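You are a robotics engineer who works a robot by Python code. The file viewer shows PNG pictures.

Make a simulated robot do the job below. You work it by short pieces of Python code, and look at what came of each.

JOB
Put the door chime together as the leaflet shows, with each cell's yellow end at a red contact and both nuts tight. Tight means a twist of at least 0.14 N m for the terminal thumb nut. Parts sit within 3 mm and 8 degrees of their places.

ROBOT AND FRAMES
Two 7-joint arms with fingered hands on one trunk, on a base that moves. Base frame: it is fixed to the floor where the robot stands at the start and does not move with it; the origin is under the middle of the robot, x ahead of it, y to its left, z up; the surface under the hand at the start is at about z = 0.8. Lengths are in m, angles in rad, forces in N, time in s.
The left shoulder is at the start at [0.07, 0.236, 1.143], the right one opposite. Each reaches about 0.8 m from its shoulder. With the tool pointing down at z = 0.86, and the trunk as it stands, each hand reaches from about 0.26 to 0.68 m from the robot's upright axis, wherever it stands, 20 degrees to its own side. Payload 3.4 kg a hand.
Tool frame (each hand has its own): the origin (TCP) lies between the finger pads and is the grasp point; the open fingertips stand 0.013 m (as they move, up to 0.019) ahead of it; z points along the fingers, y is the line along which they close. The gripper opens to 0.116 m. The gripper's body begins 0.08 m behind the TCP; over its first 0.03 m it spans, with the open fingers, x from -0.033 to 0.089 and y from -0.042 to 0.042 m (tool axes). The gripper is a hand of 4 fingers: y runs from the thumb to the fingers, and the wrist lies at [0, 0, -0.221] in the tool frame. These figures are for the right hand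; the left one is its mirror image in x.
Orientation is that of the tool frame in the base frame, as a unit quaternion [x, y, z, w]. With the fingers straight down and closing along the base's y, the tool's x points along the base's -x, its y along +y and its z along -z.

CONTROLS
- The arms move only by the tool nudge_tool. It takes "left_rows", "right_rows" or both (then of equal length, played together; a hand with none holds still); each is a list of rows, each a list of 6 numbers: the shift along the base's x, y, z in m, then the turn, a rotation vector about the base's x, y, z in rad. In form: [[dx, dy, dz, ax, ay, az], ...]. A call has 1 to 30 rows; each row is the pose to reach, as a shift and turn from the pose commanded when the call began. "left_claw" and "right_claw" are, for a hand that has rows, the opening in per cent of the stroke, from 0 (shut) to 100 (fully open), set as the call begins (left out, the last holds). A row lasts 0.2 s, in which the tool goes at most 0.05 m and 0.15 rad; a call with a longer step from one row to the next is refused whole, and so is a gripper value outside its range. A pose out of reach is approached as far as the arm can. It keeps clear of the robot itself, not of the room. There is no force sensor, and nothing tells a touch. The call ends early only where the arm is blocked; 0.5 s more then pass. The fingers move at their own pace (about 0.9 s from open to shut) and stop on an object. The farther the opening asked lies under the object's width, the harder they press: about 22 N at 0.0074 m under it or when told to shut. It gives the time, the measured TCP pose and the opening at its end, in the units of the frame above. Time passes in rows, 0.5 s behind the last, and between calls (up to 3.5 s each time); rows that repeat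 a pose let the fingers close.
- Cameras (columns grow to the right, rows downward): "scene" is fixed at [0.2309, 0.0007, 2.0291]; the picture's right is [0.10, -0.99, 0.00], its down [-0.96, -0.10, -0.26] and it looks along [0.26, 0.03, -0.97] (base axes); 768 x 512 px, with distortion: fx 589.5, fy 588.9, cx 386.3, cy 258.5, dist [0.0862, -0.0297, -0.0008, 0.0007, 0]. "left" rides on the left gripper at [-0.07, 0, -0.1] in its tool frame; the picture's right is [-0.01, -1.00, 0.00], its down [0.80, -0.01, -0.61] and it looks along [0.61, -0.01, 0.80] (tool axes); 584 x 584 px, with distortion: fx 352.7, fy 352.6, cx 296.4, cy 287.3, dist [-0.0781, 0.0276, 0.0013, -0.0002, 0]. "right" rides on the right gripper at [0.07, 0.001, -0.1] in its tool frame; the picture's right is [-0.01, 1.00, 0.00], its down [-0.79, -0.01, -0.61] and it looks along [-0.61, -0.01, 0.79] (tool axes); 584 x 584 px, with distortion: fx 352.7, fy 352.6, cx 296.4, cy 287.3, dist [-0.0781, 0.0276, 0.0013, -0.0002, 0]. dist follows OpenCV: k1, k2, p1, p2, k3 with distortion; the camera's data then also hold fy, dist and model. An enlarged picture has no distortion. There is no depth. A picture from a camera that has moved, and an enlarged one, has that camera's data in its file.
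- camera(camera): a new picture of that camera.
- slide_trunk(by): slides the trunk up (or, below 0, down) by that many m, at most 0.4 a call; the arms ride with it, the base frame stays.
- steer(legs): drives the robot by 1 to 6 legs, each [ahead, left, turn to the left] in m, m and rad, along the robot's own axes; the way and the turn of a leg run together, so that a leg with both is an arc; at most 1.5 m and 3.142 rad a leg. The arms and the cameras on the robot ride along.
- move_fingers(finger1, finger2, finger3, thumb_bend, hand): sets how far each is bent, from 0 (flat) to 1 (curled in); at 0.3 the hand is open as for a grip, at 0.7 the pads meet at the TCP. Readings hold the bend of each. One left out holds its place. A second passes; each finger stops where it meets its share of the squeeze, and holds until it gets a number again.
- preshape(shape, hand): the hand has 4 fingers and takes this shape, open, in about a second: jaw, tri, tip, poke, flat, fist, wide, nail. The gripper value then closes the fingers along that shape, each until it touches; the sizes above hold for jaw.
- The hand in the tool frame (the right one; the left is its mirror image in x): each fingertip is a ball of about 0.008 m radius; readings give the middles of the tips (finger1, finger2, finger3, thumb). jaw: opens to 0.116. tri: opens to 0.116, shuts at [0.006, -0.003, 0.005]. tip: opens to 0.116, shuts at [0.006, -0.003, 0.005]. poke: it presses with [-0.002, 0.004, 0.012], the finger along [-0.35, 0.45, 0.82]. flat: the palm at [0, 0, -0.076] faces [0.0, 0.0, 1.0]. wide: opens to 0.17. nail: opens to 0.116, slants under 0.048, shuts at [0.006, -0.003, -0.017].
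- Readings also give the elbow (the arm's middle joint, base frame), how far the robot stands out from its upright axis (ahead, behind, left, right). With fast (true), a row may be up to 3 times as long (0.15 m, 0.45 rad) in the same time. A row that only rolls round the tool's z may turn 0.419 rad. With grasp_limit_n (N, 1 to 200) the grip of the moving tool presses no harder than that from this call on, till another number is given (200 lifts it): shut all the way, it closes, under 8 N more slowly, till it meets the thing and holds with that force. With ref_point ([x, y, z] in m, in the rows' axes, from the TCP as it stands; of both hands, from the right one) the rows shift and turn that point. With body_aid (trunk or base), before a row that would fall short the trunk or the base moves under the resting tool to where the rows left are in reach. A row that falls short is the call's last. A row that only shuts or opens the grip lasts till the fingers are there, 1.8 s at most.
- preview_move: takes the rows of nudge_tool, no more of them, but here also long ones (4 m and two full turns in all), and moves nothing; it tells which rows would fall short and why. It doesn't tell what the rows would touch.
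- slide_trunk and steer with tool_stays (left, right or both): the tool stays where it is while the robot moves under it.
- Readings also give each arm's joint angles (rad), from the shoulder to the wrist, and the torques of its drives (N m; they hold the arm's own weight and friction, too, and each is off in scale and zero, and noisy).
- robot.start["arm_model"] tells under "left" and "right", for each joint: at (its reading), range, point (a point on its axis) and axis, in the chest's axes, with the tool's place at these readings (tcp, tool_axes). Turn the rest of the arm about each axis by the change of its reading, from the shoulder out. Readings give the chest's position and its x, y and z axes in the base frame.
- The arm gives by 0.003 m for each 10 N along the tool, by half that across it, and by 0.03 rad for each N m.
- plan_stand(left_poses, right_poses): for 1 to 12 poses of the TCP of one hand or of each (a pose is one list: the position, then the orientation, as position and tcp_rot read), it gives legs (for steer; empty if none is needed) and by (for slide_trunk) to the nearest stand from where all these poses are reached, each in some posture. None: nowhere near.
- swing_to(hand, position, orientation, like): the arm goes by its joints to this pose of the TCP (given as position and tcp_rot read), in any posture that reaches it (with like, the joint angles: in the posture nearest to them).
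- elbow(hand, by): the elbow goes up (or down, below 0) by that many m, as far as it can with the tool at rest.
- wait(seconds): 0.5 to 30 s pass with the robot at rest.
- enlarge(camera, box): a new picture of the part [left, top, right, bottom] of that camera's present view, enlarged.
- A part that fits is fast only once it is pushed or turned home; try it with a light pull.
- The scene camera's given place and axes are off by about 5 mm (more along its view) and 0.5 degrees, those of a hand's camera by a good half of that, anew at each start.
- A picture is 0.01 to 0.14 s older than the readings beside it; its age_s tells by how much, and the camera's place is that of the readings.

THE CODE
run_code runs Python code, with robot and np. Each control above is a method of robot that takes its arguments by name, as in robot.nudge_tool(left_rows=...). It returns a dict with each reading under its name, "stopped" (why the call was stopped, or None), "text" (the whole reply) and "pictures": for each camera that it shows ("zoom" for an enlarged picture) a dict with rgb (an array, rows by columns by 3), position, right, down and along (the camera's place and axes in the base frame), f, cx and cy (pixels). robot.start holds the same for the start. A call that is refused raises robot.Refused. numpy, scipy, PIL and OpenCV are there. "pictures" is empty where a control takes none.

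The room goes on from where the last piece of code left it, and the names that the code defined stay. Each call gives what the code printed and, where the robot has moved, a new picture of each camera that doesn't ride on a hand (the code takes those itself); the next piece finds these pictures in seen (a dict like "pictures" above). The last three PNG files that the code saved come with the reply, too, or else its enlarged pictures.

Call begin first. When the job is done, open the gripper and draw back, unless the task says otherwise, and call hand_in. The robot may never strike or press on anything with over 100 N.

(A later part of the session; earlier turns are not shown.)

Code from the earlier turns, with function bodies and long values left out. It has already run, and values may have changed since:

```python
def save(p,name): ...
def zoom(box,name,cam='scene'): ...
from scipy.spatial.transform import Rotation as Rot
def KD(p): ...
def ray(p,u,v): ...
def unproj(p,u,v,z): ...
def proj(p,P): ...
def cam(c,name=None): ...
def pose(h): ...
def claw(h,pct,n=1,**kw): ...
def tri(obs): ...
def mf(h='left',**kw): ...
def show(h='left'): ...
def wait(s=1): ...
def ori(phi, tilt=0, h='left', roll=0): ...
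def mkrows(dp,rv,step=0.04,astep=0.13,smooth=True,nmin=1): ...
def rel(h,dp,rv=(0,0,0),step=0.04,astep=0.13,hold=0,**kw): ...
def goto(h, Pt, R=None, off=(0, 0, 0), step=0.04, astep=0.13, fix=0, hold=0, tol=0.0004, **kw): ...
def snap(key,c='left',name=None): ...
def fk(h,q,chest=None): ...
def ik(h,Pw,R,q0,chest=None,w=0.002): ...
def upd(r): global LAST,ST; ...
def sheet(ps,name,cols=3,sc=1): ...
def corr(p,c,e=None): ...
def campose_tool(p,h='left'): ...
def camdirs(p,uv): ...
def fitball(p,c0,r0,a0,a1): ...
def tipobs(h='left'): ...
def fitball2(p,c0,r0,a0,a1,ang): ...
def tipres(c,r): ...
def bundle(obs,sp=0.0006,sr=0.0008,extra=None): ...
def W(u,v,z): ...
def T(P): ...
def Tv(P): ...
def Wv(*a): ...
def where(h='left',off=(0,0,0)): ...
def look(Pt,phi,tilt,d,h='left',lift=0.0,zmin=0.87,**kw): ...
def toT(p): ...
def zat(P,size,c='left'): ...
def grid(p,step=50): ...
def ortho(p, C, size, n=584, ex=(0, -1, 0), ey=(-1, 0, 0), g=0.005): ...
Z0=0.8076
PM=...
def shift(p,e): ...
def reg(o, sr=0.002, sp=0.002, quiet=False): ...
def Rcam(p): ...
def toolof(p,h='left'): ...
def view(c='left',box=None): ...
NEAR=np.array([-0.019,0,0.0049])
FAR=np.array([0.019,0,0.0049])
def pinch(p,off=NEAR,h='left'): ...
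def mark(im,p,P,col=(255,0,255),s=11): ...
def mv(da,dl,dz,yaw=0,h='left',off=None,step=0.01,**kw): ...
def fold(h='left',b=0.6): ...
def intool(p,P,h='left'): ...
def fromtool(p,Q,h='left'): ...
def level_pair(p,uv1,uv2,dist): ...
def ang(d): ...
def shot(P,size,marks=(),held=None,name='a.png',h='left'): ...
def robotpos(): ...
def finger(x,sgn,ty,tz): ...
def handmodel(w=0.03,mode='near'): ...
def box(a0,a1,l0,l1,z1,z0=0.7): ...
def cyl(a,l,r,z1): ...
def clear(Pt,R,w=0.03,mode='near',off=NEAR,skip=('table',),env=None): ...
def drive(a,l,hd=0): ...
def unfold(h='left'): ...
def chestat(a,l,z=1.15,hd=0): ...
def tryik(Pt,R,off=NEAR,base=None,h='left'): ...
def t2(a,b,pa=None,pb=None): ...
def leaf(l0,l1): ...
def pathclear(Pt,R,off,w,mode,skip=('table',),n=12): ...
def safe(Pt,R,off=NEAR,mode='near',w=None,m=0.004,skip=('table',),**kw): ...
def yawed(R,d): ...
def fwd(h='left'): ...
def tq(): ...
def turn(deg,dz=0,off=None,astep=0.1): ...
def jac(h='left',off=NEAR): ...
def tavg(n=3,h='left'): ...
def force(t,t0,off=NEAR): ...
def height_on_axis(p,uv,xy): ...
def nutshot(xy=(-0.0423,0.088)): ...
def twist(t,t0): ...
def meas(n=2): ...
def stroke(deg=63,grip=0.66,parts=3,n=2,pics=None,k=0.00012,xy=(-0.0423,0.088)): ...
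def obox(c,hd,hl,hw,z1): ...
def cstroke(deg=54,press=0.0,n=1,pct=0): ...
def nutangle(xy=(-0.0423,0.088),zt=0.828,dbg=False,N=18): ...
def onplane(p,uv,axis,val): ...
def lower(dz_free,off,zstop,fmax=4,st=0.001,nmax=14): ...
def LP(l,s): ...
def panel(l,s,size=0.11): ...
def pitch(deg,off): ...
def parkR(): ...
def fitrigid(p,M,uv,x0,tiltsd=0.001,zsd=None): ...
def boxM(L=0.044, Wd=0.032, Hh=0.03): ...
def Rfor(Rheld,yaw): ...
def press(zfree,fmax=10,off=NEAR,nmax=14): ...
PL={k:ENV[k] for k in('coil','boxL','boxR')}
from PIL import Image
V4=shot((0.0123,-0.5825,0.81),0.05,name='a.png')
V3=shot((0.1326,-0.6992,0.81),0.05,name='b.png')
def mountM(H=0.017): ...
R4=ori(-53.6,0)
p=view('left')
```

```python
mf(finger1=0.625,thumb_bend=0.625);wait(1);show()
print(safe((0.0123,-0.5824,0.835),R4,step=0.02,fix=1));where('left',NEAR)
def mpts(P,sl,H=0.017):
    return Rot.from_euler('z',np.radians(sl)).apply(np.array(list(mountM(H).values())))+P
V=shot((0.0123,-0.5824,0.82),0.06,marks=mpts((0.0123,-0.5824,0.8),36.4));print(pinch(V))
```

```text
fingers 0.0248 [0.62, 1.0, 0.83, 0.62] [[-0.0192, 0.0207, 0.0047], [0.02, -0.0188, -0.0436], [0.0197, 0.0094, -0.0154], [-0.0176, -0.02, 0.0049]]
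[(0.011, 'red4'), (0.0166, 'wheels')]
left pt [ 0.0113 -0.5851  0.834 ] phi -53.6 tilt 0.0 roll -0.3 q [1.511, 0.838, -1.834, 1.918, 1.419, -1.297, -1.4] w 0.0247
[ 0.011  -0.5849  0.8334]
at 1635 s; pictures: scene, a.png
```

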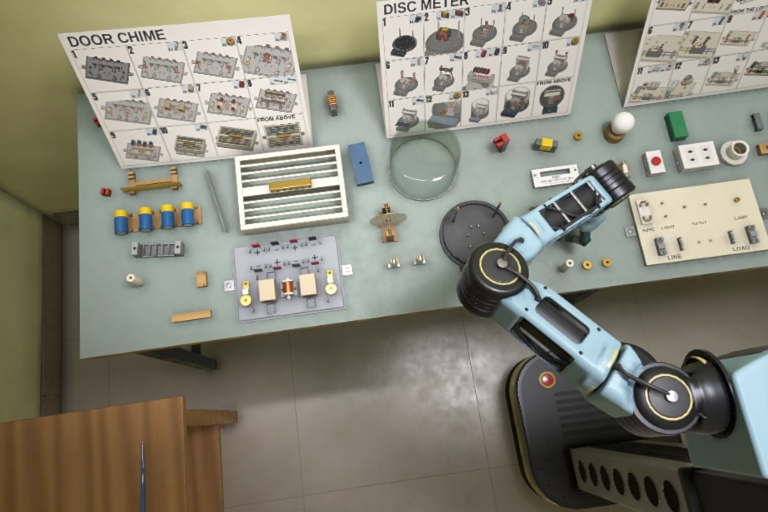

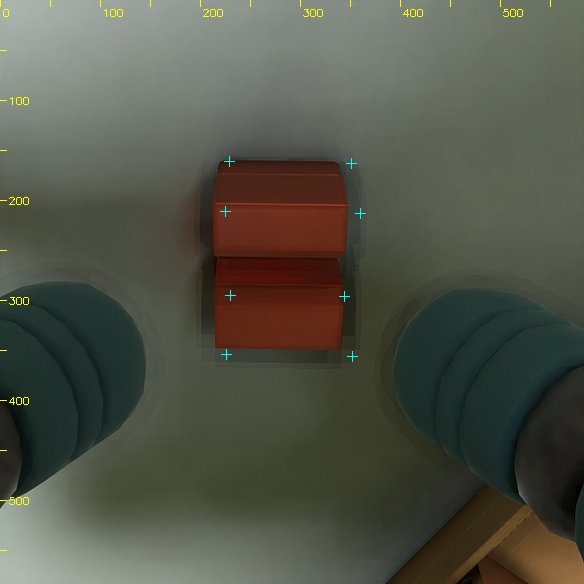

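```python
def topfit(V,uvs,z):
    Q=np.array([unproj(V,u,v,z) for u,v in uvs])
    ls=[float(np.linalg.norm(Q[i]-Q[(i+1)%4])) for i in range(4)]
    an=[float(np.degrees(np.arctan2(*(Q[(i+1)%4]-Q[i])[1::-1]))) for i in range(4)]
    print('ctr',Q.mean(0),'sides',np.round(ls,4),'dirs',np.round(an,1));return Q.mean(0)
Cm=topfit(V,[(215,204),(347,205),(342,349),(216,348)],0.817)
d=Cm-pinch(V);print(d)
mv(d[0],d[1],0,step=0.003);mv(0,0,-0.012,step=0.004);wait(0.5)
V=shot((0.0123,-0.5824,0.815),0.05);print(pinch(V));where('left',NEAR)
```

```text
ctr [ 0.0109 -0.5825  0.817 ] sides [0.0137 0.016  0.0141 0.016 ] dirs [  36.7  -52.6 -143.4  126.1]
[-0.0001  0.0024 -0.0164]
[ 0.0126 -0.5813  0.8207]
left pt [ 0.0132 -0.5812  0.8212] phi -53.6 tilt 0.0 roll -0.3 q [1.485, 0.834, -1.843, 1.897, 1.396, -1.272, -1.408] w 0.0247
at 1638 s; pictures: scene, a.png
```

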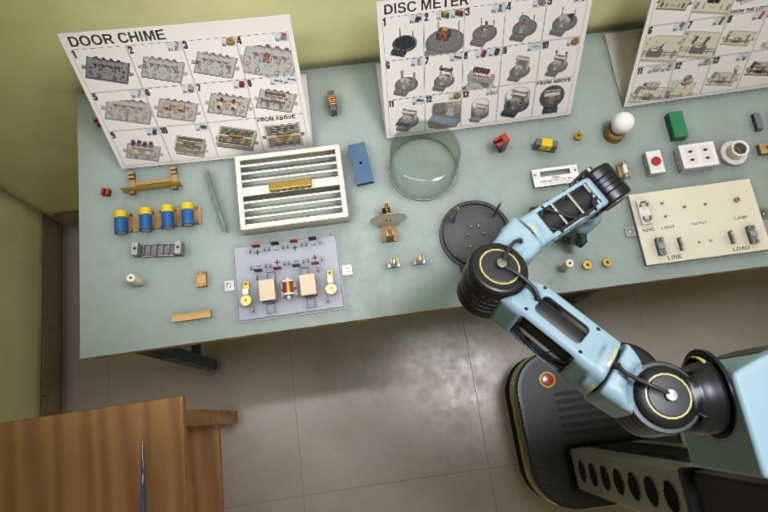

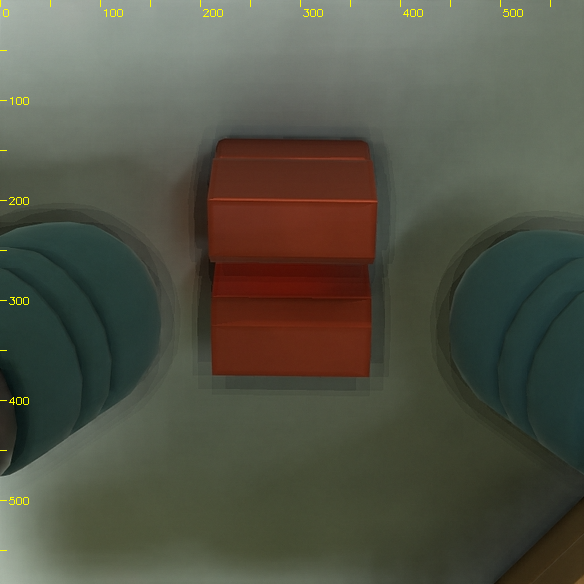

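```python
MT=boxM(0.014,0.016,0.017)
Pm,Rm=fitrigid(V,MT[2:],[(208,200),(377,201),(212,375),(370,376)],(0.0123,-0.5824,0.8,-53.6),zsd=0.0003)
d=Pm+[0,0,0.0125]-pinch(V);print(d)
mv(d[0],d[1],0,step=0.003);mv(0,0,d[2],step=0.003);wait(0.5)
V=shot((0.0123,-0.5824,0.812),0.05,name=None);print(pinch(V))
mf(finger1=0.72,thumb_bend=0.72);wait(1);show()
V2=shot((0.0123,-0.5824,0.812),0.05,name=None);sheet([V['im'],V2['im']],'a.png',2)
```

```text
fit [ 0.0115 -0.5813  0.8   ] yaw -53.5 tilt [-0. -0.] res [-0.8 -0.3  0.3  0.4  0.7 -0.2 -0.2  0.2]
[-0.0011 -0.0001 -0.0082]
[ 0.0118 -0.5825  0.8119]
fingers 0.0095 [0.58, 1.0, 0.83, 0.77] [[-0.0191, 0.0236, 0.0085], [0.02, -0.0188, -0.0436], [0.0197, 0.0094, -0.0154], [-0.0189, 0.0012, -0.0003]]
at 1642 s; pictures: scene, a.png
```

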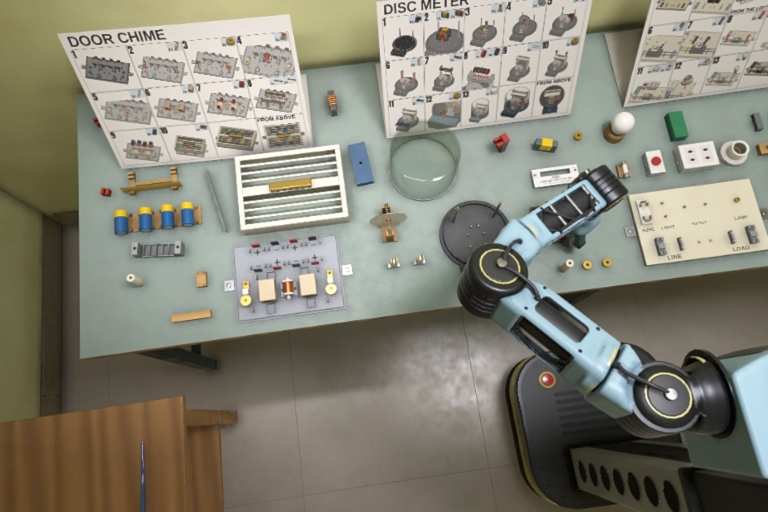

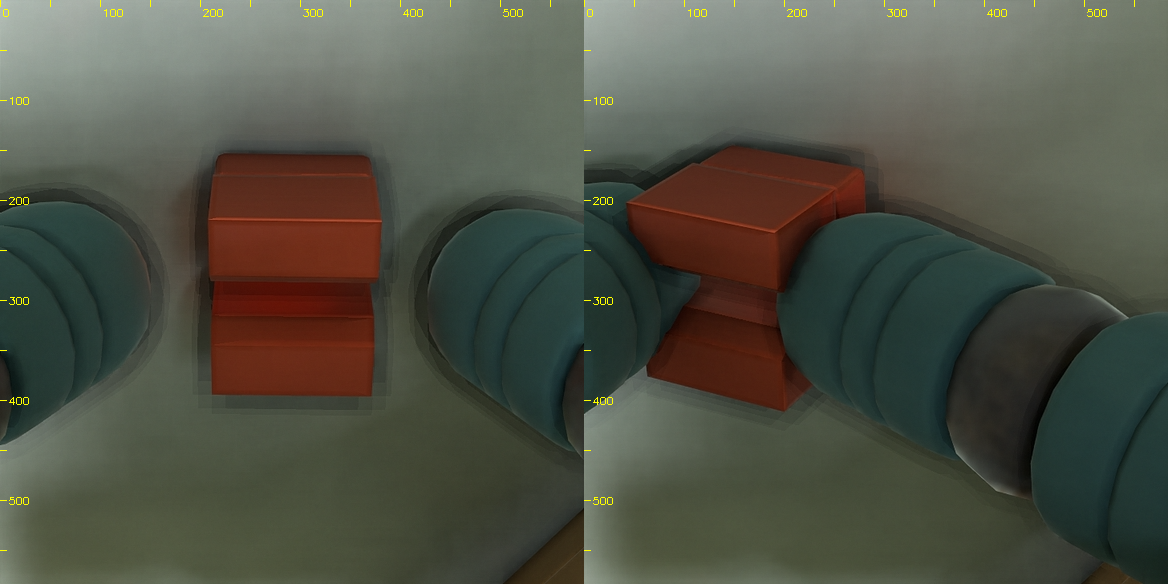

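```python
ims=[]
for b in (0.74,0.70,0.67):
    mf(thumb_bend=b);wait(0.5);show();ims.append(shot((0.0123,-0.5824,0.812),0.06,name=None)['im'])
sheet(ims,'a.png',3)
```

```text
fingers 0.0136 [0.57, 1.0, 0.83, 0.76] [[-0.0191, 0.0248, 0.0086], [0.02, -0.0188, -0.0436], [0.0197, 0.0094, -0.0154], [-0.0194, -0.0019, 0.0021]]
fingers 0.0191 [0.57, 1.0, 0.83, 0.7] [[-0.019, 0.0254, 0.0077], [0.02, -0.0188, -0.0436], [0.0197, 0.0094, -0.0154], [-0.0191, -0.0082, 0.0051]]
fingers 0.0231 [0.57, 1.0, 0.83, 0.67] [[-0.019, 0.0254, 0.0077], [0.02, -0.0188, -0.0436], [0.0197, 0.0094, -0.0154], [-0.0195, -0.0119, 0.0053]]
at 1646 s; pictures: scene, a.png
```

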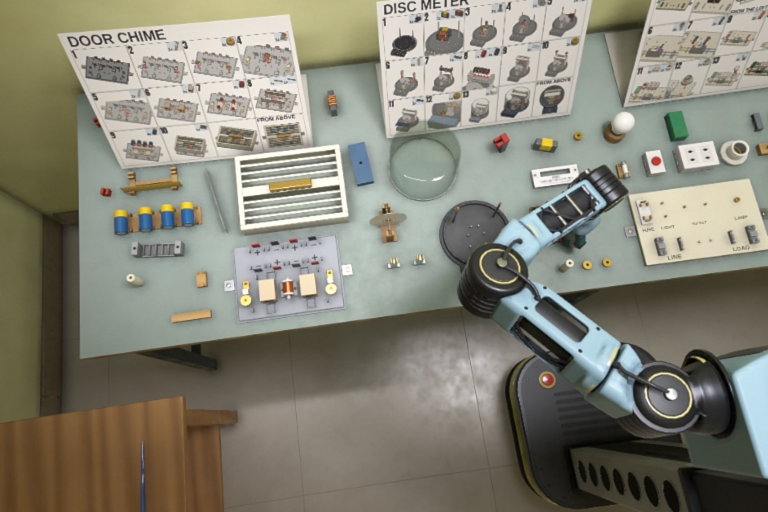

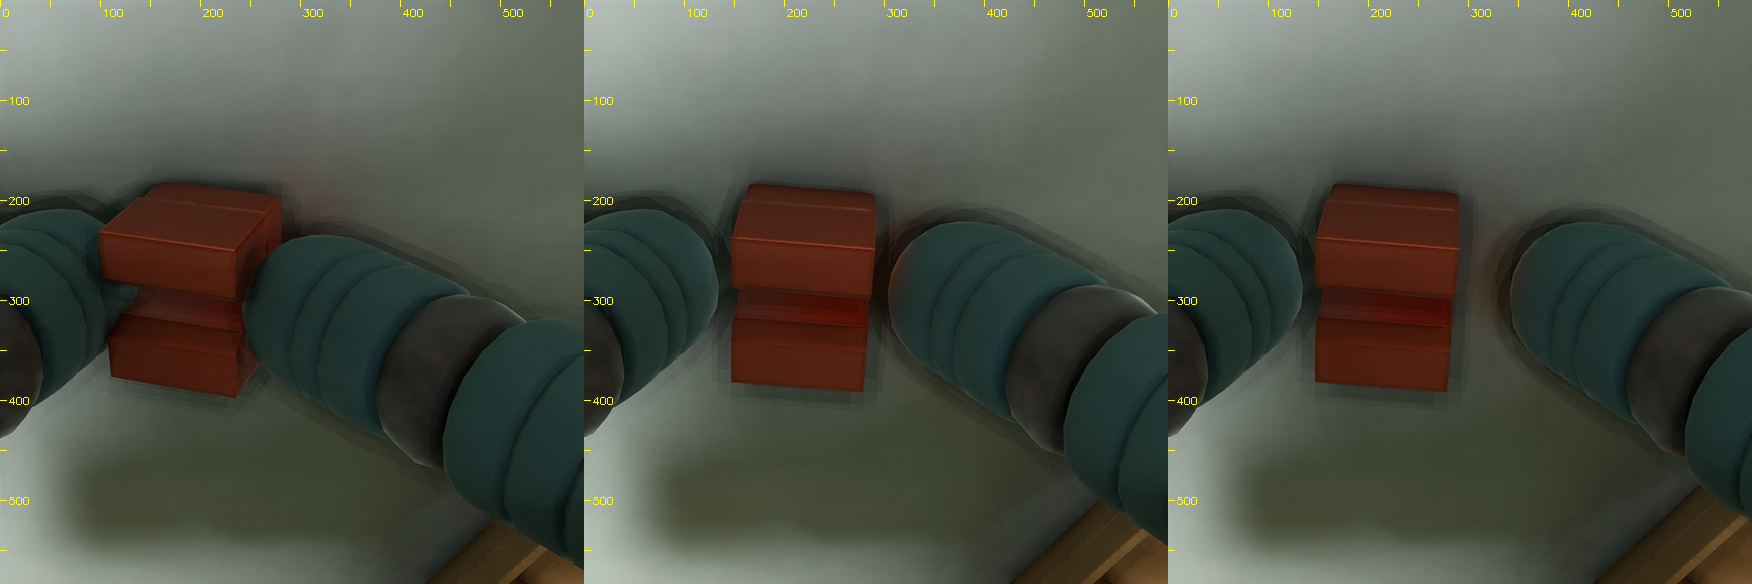

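```python
Pm,Rm=None,None
V=shot((0.0123,-0.5824,0.812),0.06,name=None)
Pm,Rm=fitrigid(V,MT[2:],[(147,238),(291,248),(147,382),(280,391)],(0.0123,-0.5824,0.8,-53.6),zsd=0.0003)
mf(finger1=0.57,thumb_bend=0.61);wait(0.5);show()
d=Pm+[0,0,0.0125]-pinch(V);print(d)
yaw=np.degrees(Rm.as_euler('zyx')[0])+53.6;print(yaw)
mv(d[0],d[1],d[2],yaw=yaw,step=0.003);mf(finger1=0.63,thumb_bend=0.63);wait(0.5);show()
V=shot(Pm+[0,0,0.012],0.05);print(pinch(V));where('left',NEAR)
```

```text
fit [ 0.0062 -0.5871  0.8001] yaw -57.4 tilt [-0. -0.] res [ 0.1 -0.1 -0.4  0.5  0.7 -0.2 -0.3 -0.3]
fingers 0.0346 [0.56, 1.0, 0.83, 0.61] [[-0.0196, 0.029, 0.0047], [0.02, -0.0188, -0.0436], [0.0197, 0.0094, -0.0154], [-0.0185, -0.0202, 0.0044]]
[-0.0067 -0.0049  0.0005]
-3.7652424420434443
fingers 0.0214 [0.63, 1.0, 0.83, 0.63] [[-0.0197, 0.0183, 0.0045], [0.02, -0.0188, -0.0436], [0.0197, 0.0094, -0.0154], [-0.0187, -0.018, 0.0045]]
[ 0.0034 -0.587   0.8137]
left pt [ 0.0029 -0.5873  0.8136] phi -57.3 tilt -0.1 roll 0.1 q [1.468, 0.829, -1.85, 1.92, 1.377, -1.264, -1.442] w 0.0214
at 1650 s; pictures: scene, a.png
```

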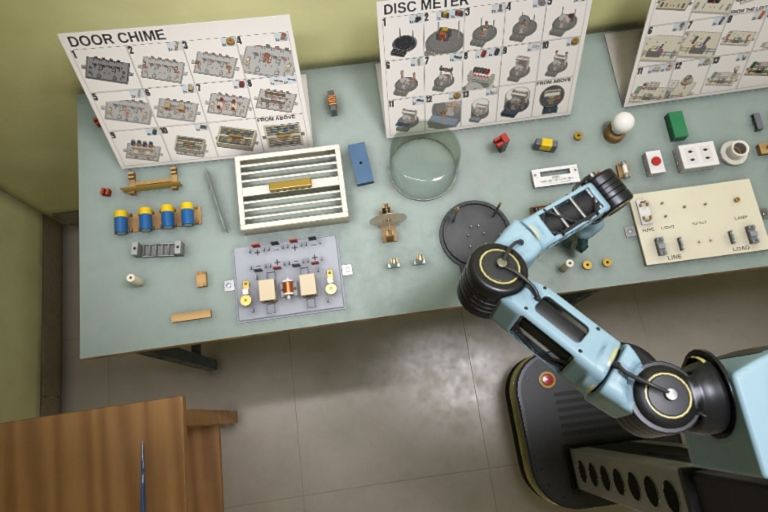

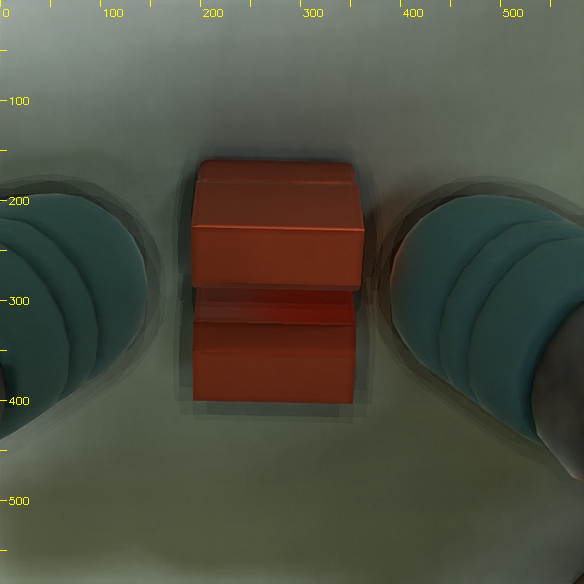

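```python
Pm,Rm=fitrigid(V,MT[2:],[(191,226),(364,229),(193,400),(354,403)],(0.005,-0.587,0.8,-57),zsd=0.0003)
print(Pm+[0,0,0.0125]-pinch(V))
ims=[]
for b in (0.655,0.672):
    mf(finger1=b,thumb_bend=b);wait(1);show();ims.append(shot(Pm+[0,0,0.012],0.05,name=None)['im'])
sheet(ims,'a.png',2)
```

```text
fit [ 0.0048 -0.5875  0.8001] yaw -57.5 tilt [ 0. -0.] res [-0.3  0.2  0.3  0.3  0.6 -0.2 -0.6 -0.5]
[ 0.0015 -0.0005 -0.001 ]
fingers 0.0155 [0.65, 1.0, 0.83, 0.65] [[-0.0195, 0.0153, 0.0053], [0.02, -0.0188, -0.0436], [0.0197, 0.0094, -0.0154], [-0.0185, -0.0146, 0.005]]
fingers 0.0107 [0.66, 1.0, 0.83, 0.68] [[-0.0191, 0.0133, 0.0048], [0.02, -0.0188, -0.0436], [0.0197, 0.0094, -0.0154], [-0.0197, -0.0116, 0.0053]]
at 1654 s; pictures: scene, a.png
```

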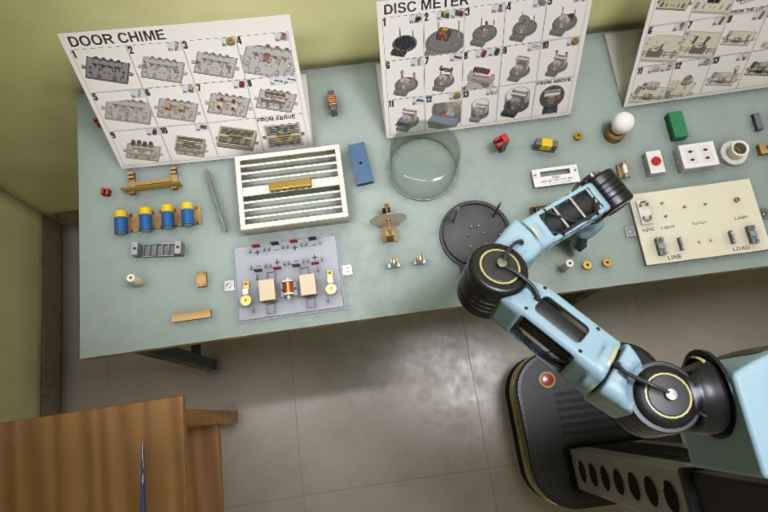

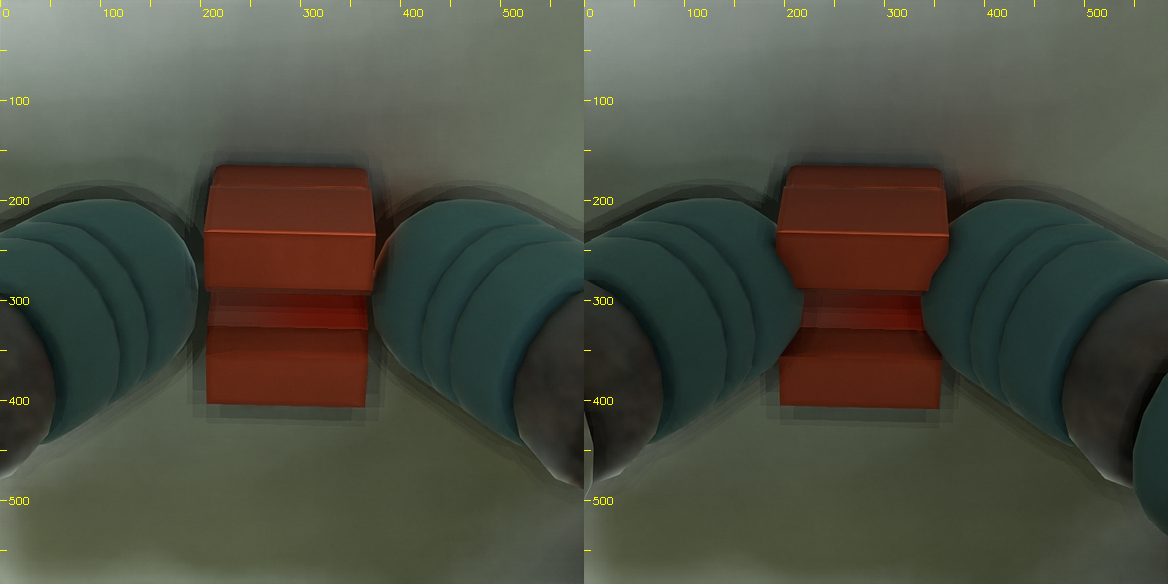

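```python
V0=view('left');Qm=intool(V0,Pm+[0,0,0.012])
mv(0,0,0.01,step=0.003);wait(0.5);V1=shot(fromtool(view(),Qm),0.05,name=None);show()
mv(0,0,0.05,step=0.01);wait(0.5);V=shot(fromtool(view(),Qm),0.05,name=None);show()
sheet([V1['im'],V['im']],'a.png',2)
```

```text
fingers 0.0107 [0.66, 1.0, 0.83, 0.68] [[-0.0191, 0.0133, 0.0048], [0.02, -0.0188, -0.0436], [0.0197, 0.0094, -0.0154], [-0.0197, -0.0116, 0.0053]]
fingers 0.0107 [0.66, 1.0, 0.83, 0.68] [[-0.0191, 0.0133, 0.0048], [0.02, -0.0188, -0.0436], [0.0197, 0.0094, -0.0154], [-0.0197, -0.0116, 0.0053]]
at 1658 s; pictures: scene, a.png
```

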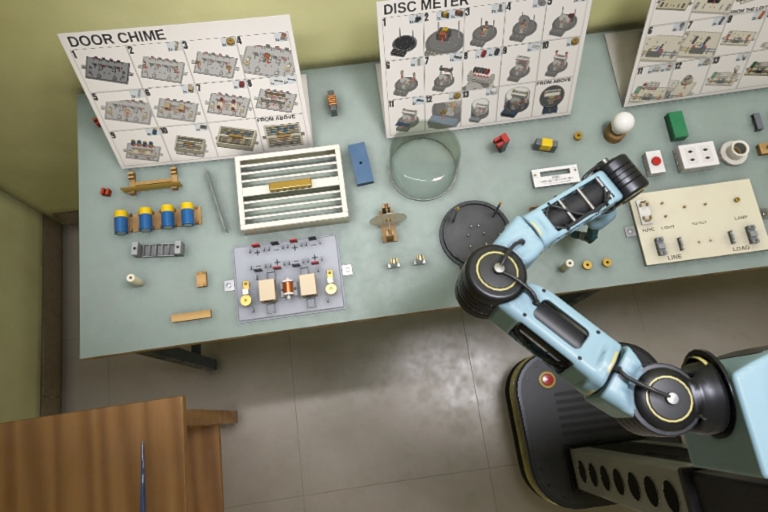

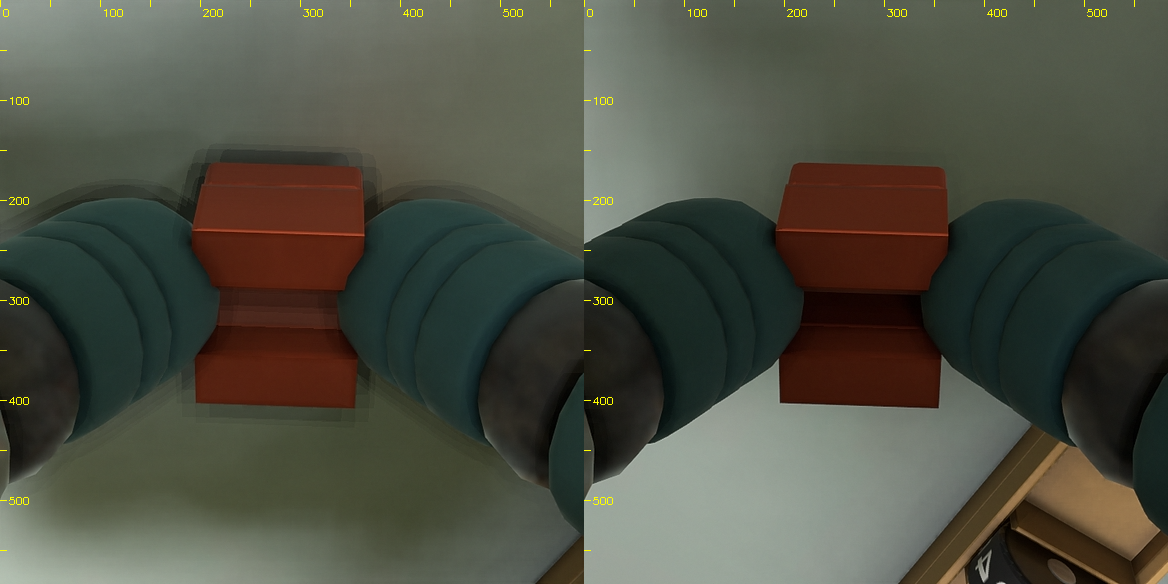

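```python
P0=fromtool(V,Qm)-[0,0,0.012]
Ph,Rh=fitrigid(V,MT,[(206,162),(362,167),(193,229),(364,235),(195,403),(355,408)],(P0[0],P0[1],P0[2],-57),tiltsd=0.1)
Qh=intool(V,Ph);Rheld=toolof(V)[1].inv()*Rh;print(Qh,np.degrees((Rot.from_euler('x',np.pi)*Rheld).as_rotvec()))
print(safe((0.0,-0.58,0.98),ori(-57,0),skip=('table','red4')))
print(safe((0.0,-0.55,0.99),ori(0,0),skip=('table','red4')))
drive(-0.48,-0.25);where('left',NEAR);show()
```

```text
fit [ 0.0053 -0.5894  0.858 ] yaw -57.8 tilt [ 1.5 -2.1] res [ 1.8 -0.3 -1.7 -0.5 -0.  -0.2  0.2 -0.7  0.7  0.8 -0.9  1. ]
[-0.0168 -0.0002  0.0194] [ 1.6292 -2.1544 -0.5086]
[(0.0452, 'spacer2'), (0.0493, 'wheels')]
[(0.1157, 'rod1'), (0.139, 'spacer2')]
robot at [-0.4095 -0.7773] heading 0.1 chest z 1.1648 [0.478, 0.263, 0.521, 0.572]
robot at [-0.4744 -0.2411] heading -0.6 chest z 1.1647 [0.478, 0.263, 0.52, 0.573]
left pt [-0.0621 -0.0272  0.9903] phi -0.4 tilt -0.1 roll -0.2 q [1.92, 1.012, -1.798, 2.002, 1.763, -1.562, -0.599] w 0.0107
fingers 0.0107 [0.66, 1.0, 0.83, 0.68] [[-0.0191, 0.0133, 0.0048], [0.02, -0.0188, -0.0436], [0.0197, 0.0094, -0.0154], [-0.0197, -0.0116, 0.0053]]
at 1665 s; pictures: scene
```

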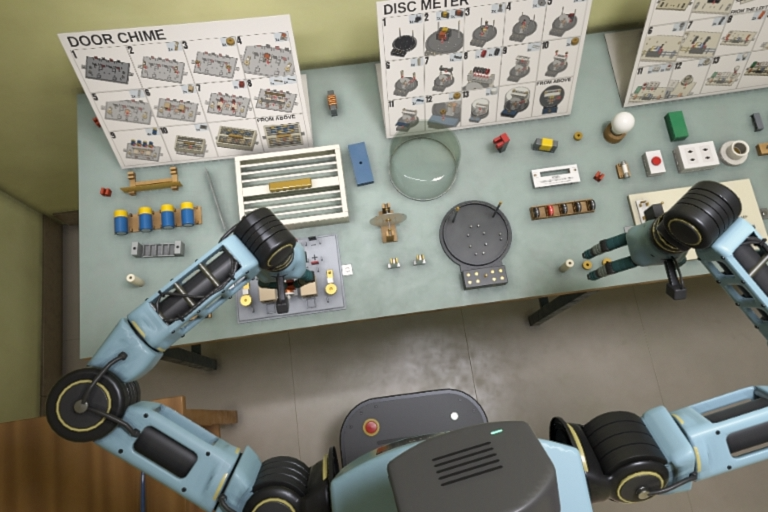

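```python
Rm0=Rfor(Rheld,0)
SK={'bR':(0.006,-0.035),'bL':(0.006,0.035),'fR':(-0.0625,-0.042),'fL':(-0.0625,0.042)}
print(clear((0.006,-0.035,Z0),Rm0,0.018,'near',Qh,skip=('plate',),env=PL)[:4])
goto('left',(0.006,-0.035,0.86),Rm0,off=Qh,step=0.02);wait(0.5)
p=view('left');V=shot((0.02,-0.02,0.81),0.13,marks=['P2','P3','P4','frR_b','frR_f','frL_b','pinR'],held=Qh)
Image.fromarray(p['rgb']).save('b.png');where('left',Qh)
```

```text
[(0.0009, 'coil'), (0.0028, 'stopbR'), (0.0029, 'boxR'), (0.007, 'cf3')]
held [ 0.0052 -0.0349  0.8627]
left pt [ 0.0039 -0.0353  0.8626] phi 0.5 tilt -2.2 roll 1.8 q [1.689, 0.812, -1.895, 1.649, 1.684, -1.328, -0.747] w 0.0106
at 1667 s; pictures: scene, a.png, b.png
```

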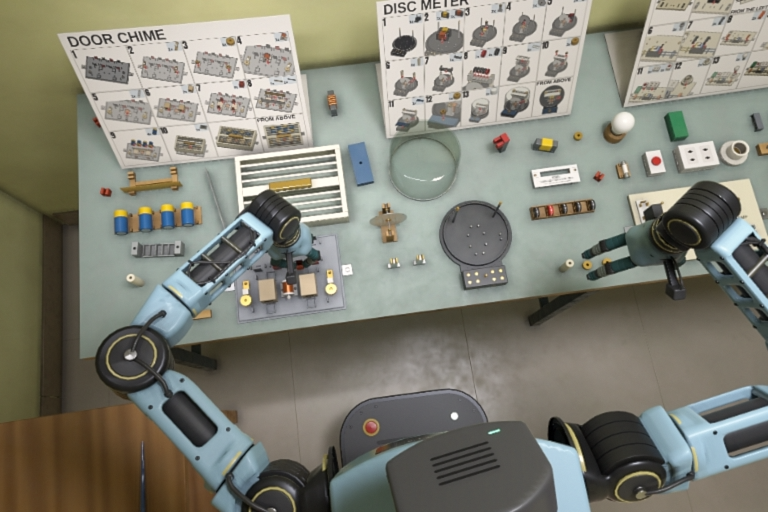

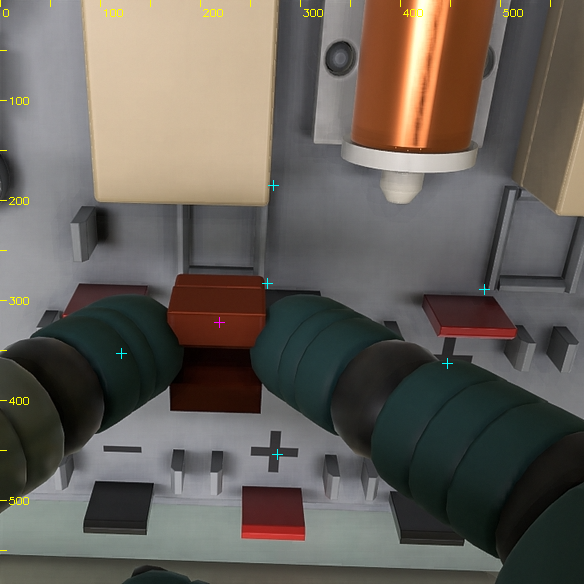

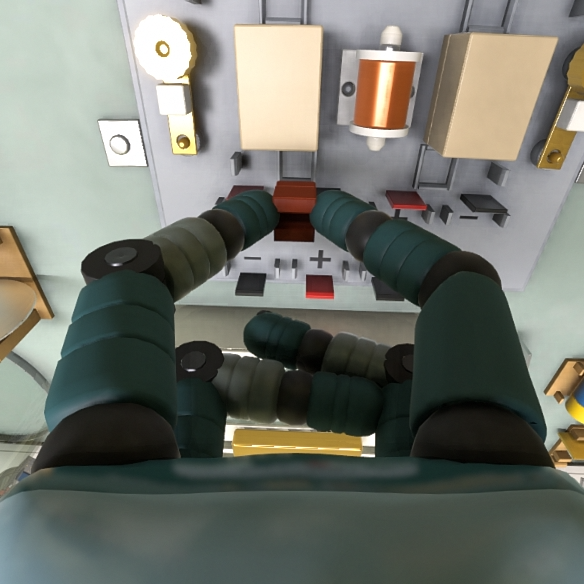

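```python
Vs=[shot(PM[n],0.035,marks=[n],name=None) for n in ('P3','cr','pinR','frL_b','frR_b')]
Vs.append(shot(fromtool(view(),Qh),0.035,held=Qh,name=None))
sheet([v['im'] for v in Vs],'a.png',3)
```

```text
held [ 0.0052 -0.0349  0.8627]
at 1667 s; pictures: a.png
```

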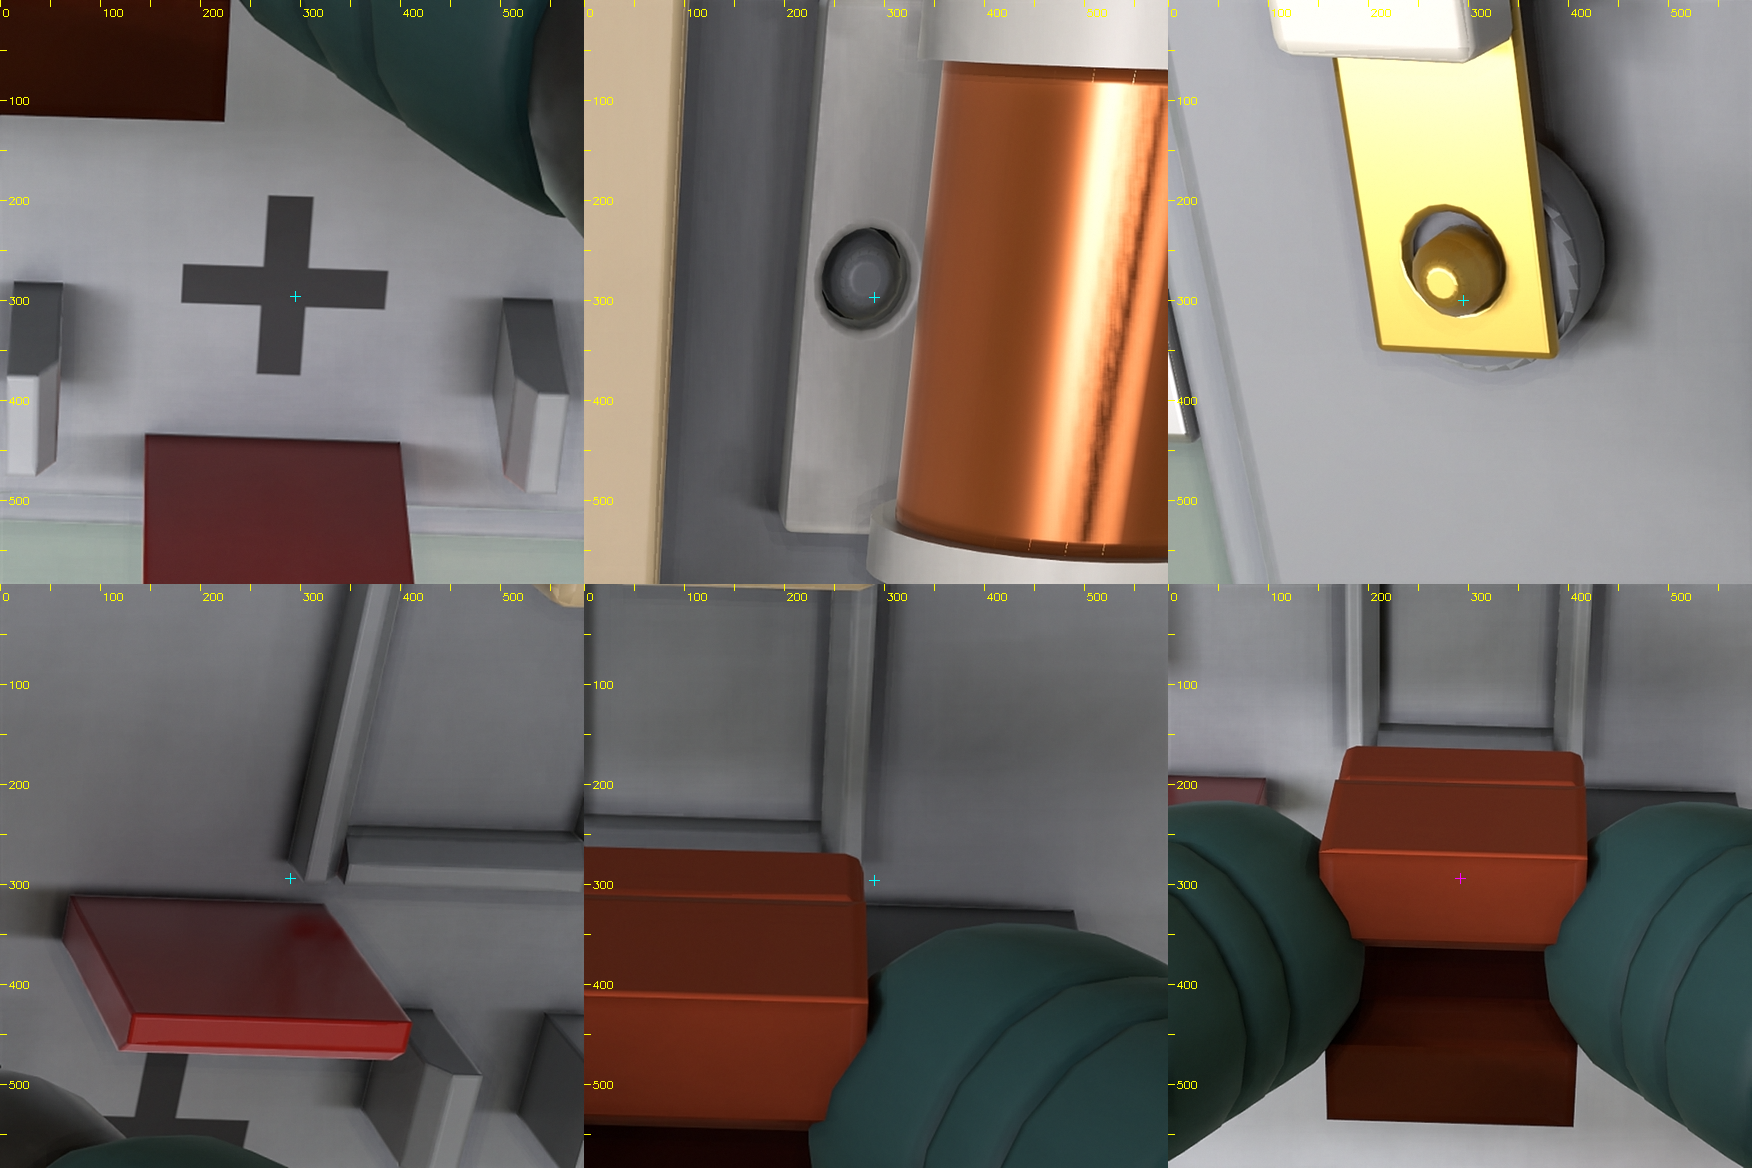

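```python
e=reg([(Vs[0],285,286,'P3'),(Vs[1],279,277,'cr'),(Vs[2],281,279,'pinR'),(Vs[3],288,276,'frL_b')])
Vc=shift(Vs[5],e);Pf=fromtool(Vc,Qh);Rc=toolof(Vc)[1]*Rheld;print(Pf,np.degrees(Rc.as_rotvec()))
d=np.array([0.006,-0.035,0.8406])-Pf;print(d)
mv(d[0],d[1],d[2],off=Qh,step=0.005);wait(0.5)
Vs=[shot(PM[n],0.035,marks=[n],name=None) for n in ('P3','cr','pinR','frL_b')]
Vs.append(shot((0,-0.025,0.83),0.09,held=Qh,name=None))
sheet([v['im'] for v in Vs],'a.png',3)
```

```text
reg [ 0.0013  0.0007 -0.0004 -0.0007  0.0009 -0.0003] res mm [ 0.03 -0.16  0.2  -0.07 -0.09  0.13 -0.16  0.08]
[ 0.0064 -0.0342  0.8623] [-0.2114  0.0401 -0.137 ]
[-0.0004 -0.0008 -0.0217]
held [ 0.0064 -0.0345  0.8388]
at 1669 s; pictures: scene, a.png
```

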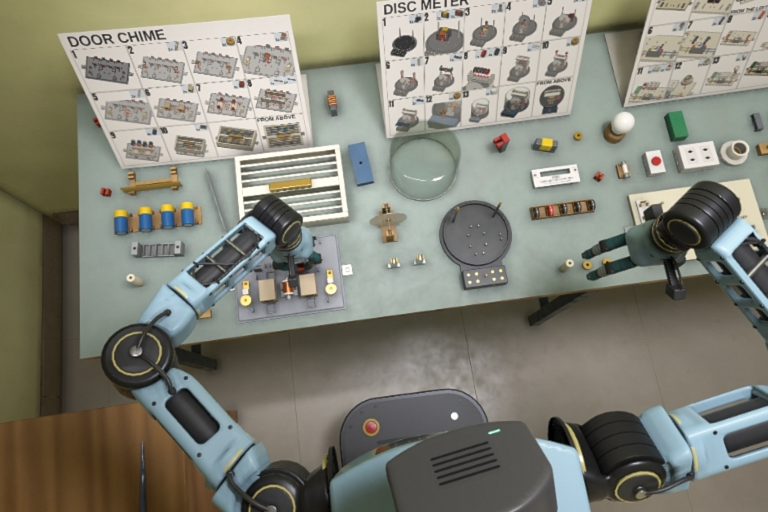

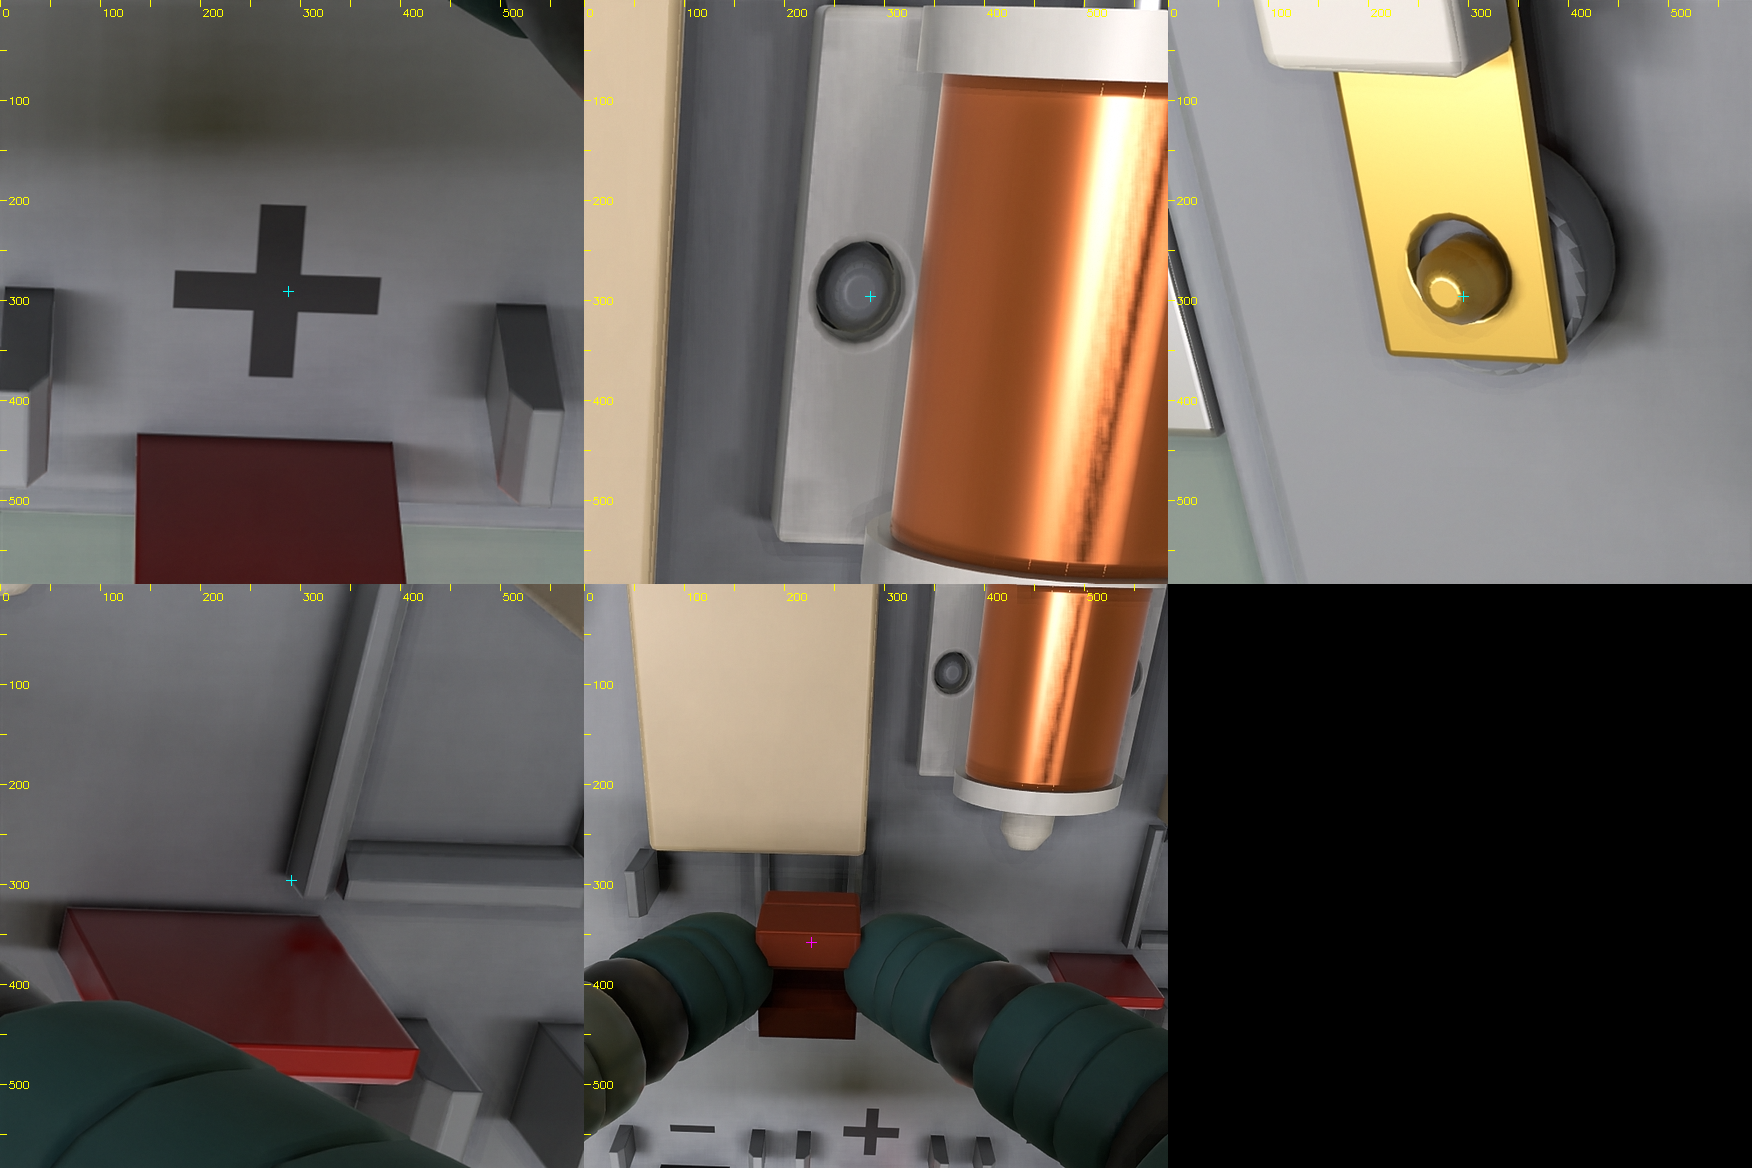

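```python
e=reg([(Vs[0],277,291,'P3'),(Vs[1],271,290,'cr'),(Vs[2],284,289,'pinR'),(Vs[3],287,290,'frL_b')])
Vc=shift(Vs[4],e);Pf=fromtool(Vc,Qh);Rc=toolof(Vc)[1]*Rheld;print(Pf,np.degrees(Rc.as_rotvec()))
d=np.array([0.0062,-0.035,0.815])-Pf;print(d)
mv(d[0],d[1],d[2],off=Qh,step=0.004);wait(0.5)
Vs=[shot(PM[n],0.035,marks=[n],name=None) for n in ('P3','cr','pinR','frL_b','P2')]
Vs.append(shot((0,-0.025,0.82),0.08,held=Qh,name=None))
sheet([v['im'] for v in Vs],'a.png',3)
```

```text
reg [ 0.0004  0.0008 -0.0001 -0.0017  0.0014 -0.0012] res mm [ 0.05 -0.14  0.34 -0.06 -0.14  0.15 -0.29  0.02]
[ 0.0068 -0.0337  0.8387] [-0.2587  0.0388 -0.182 ]
[-0.0006 -0.0013 -0.0237]
held [ 0.0048 -0.0353  0.8134]
at 1672 s; pictures: scene, a.png
```

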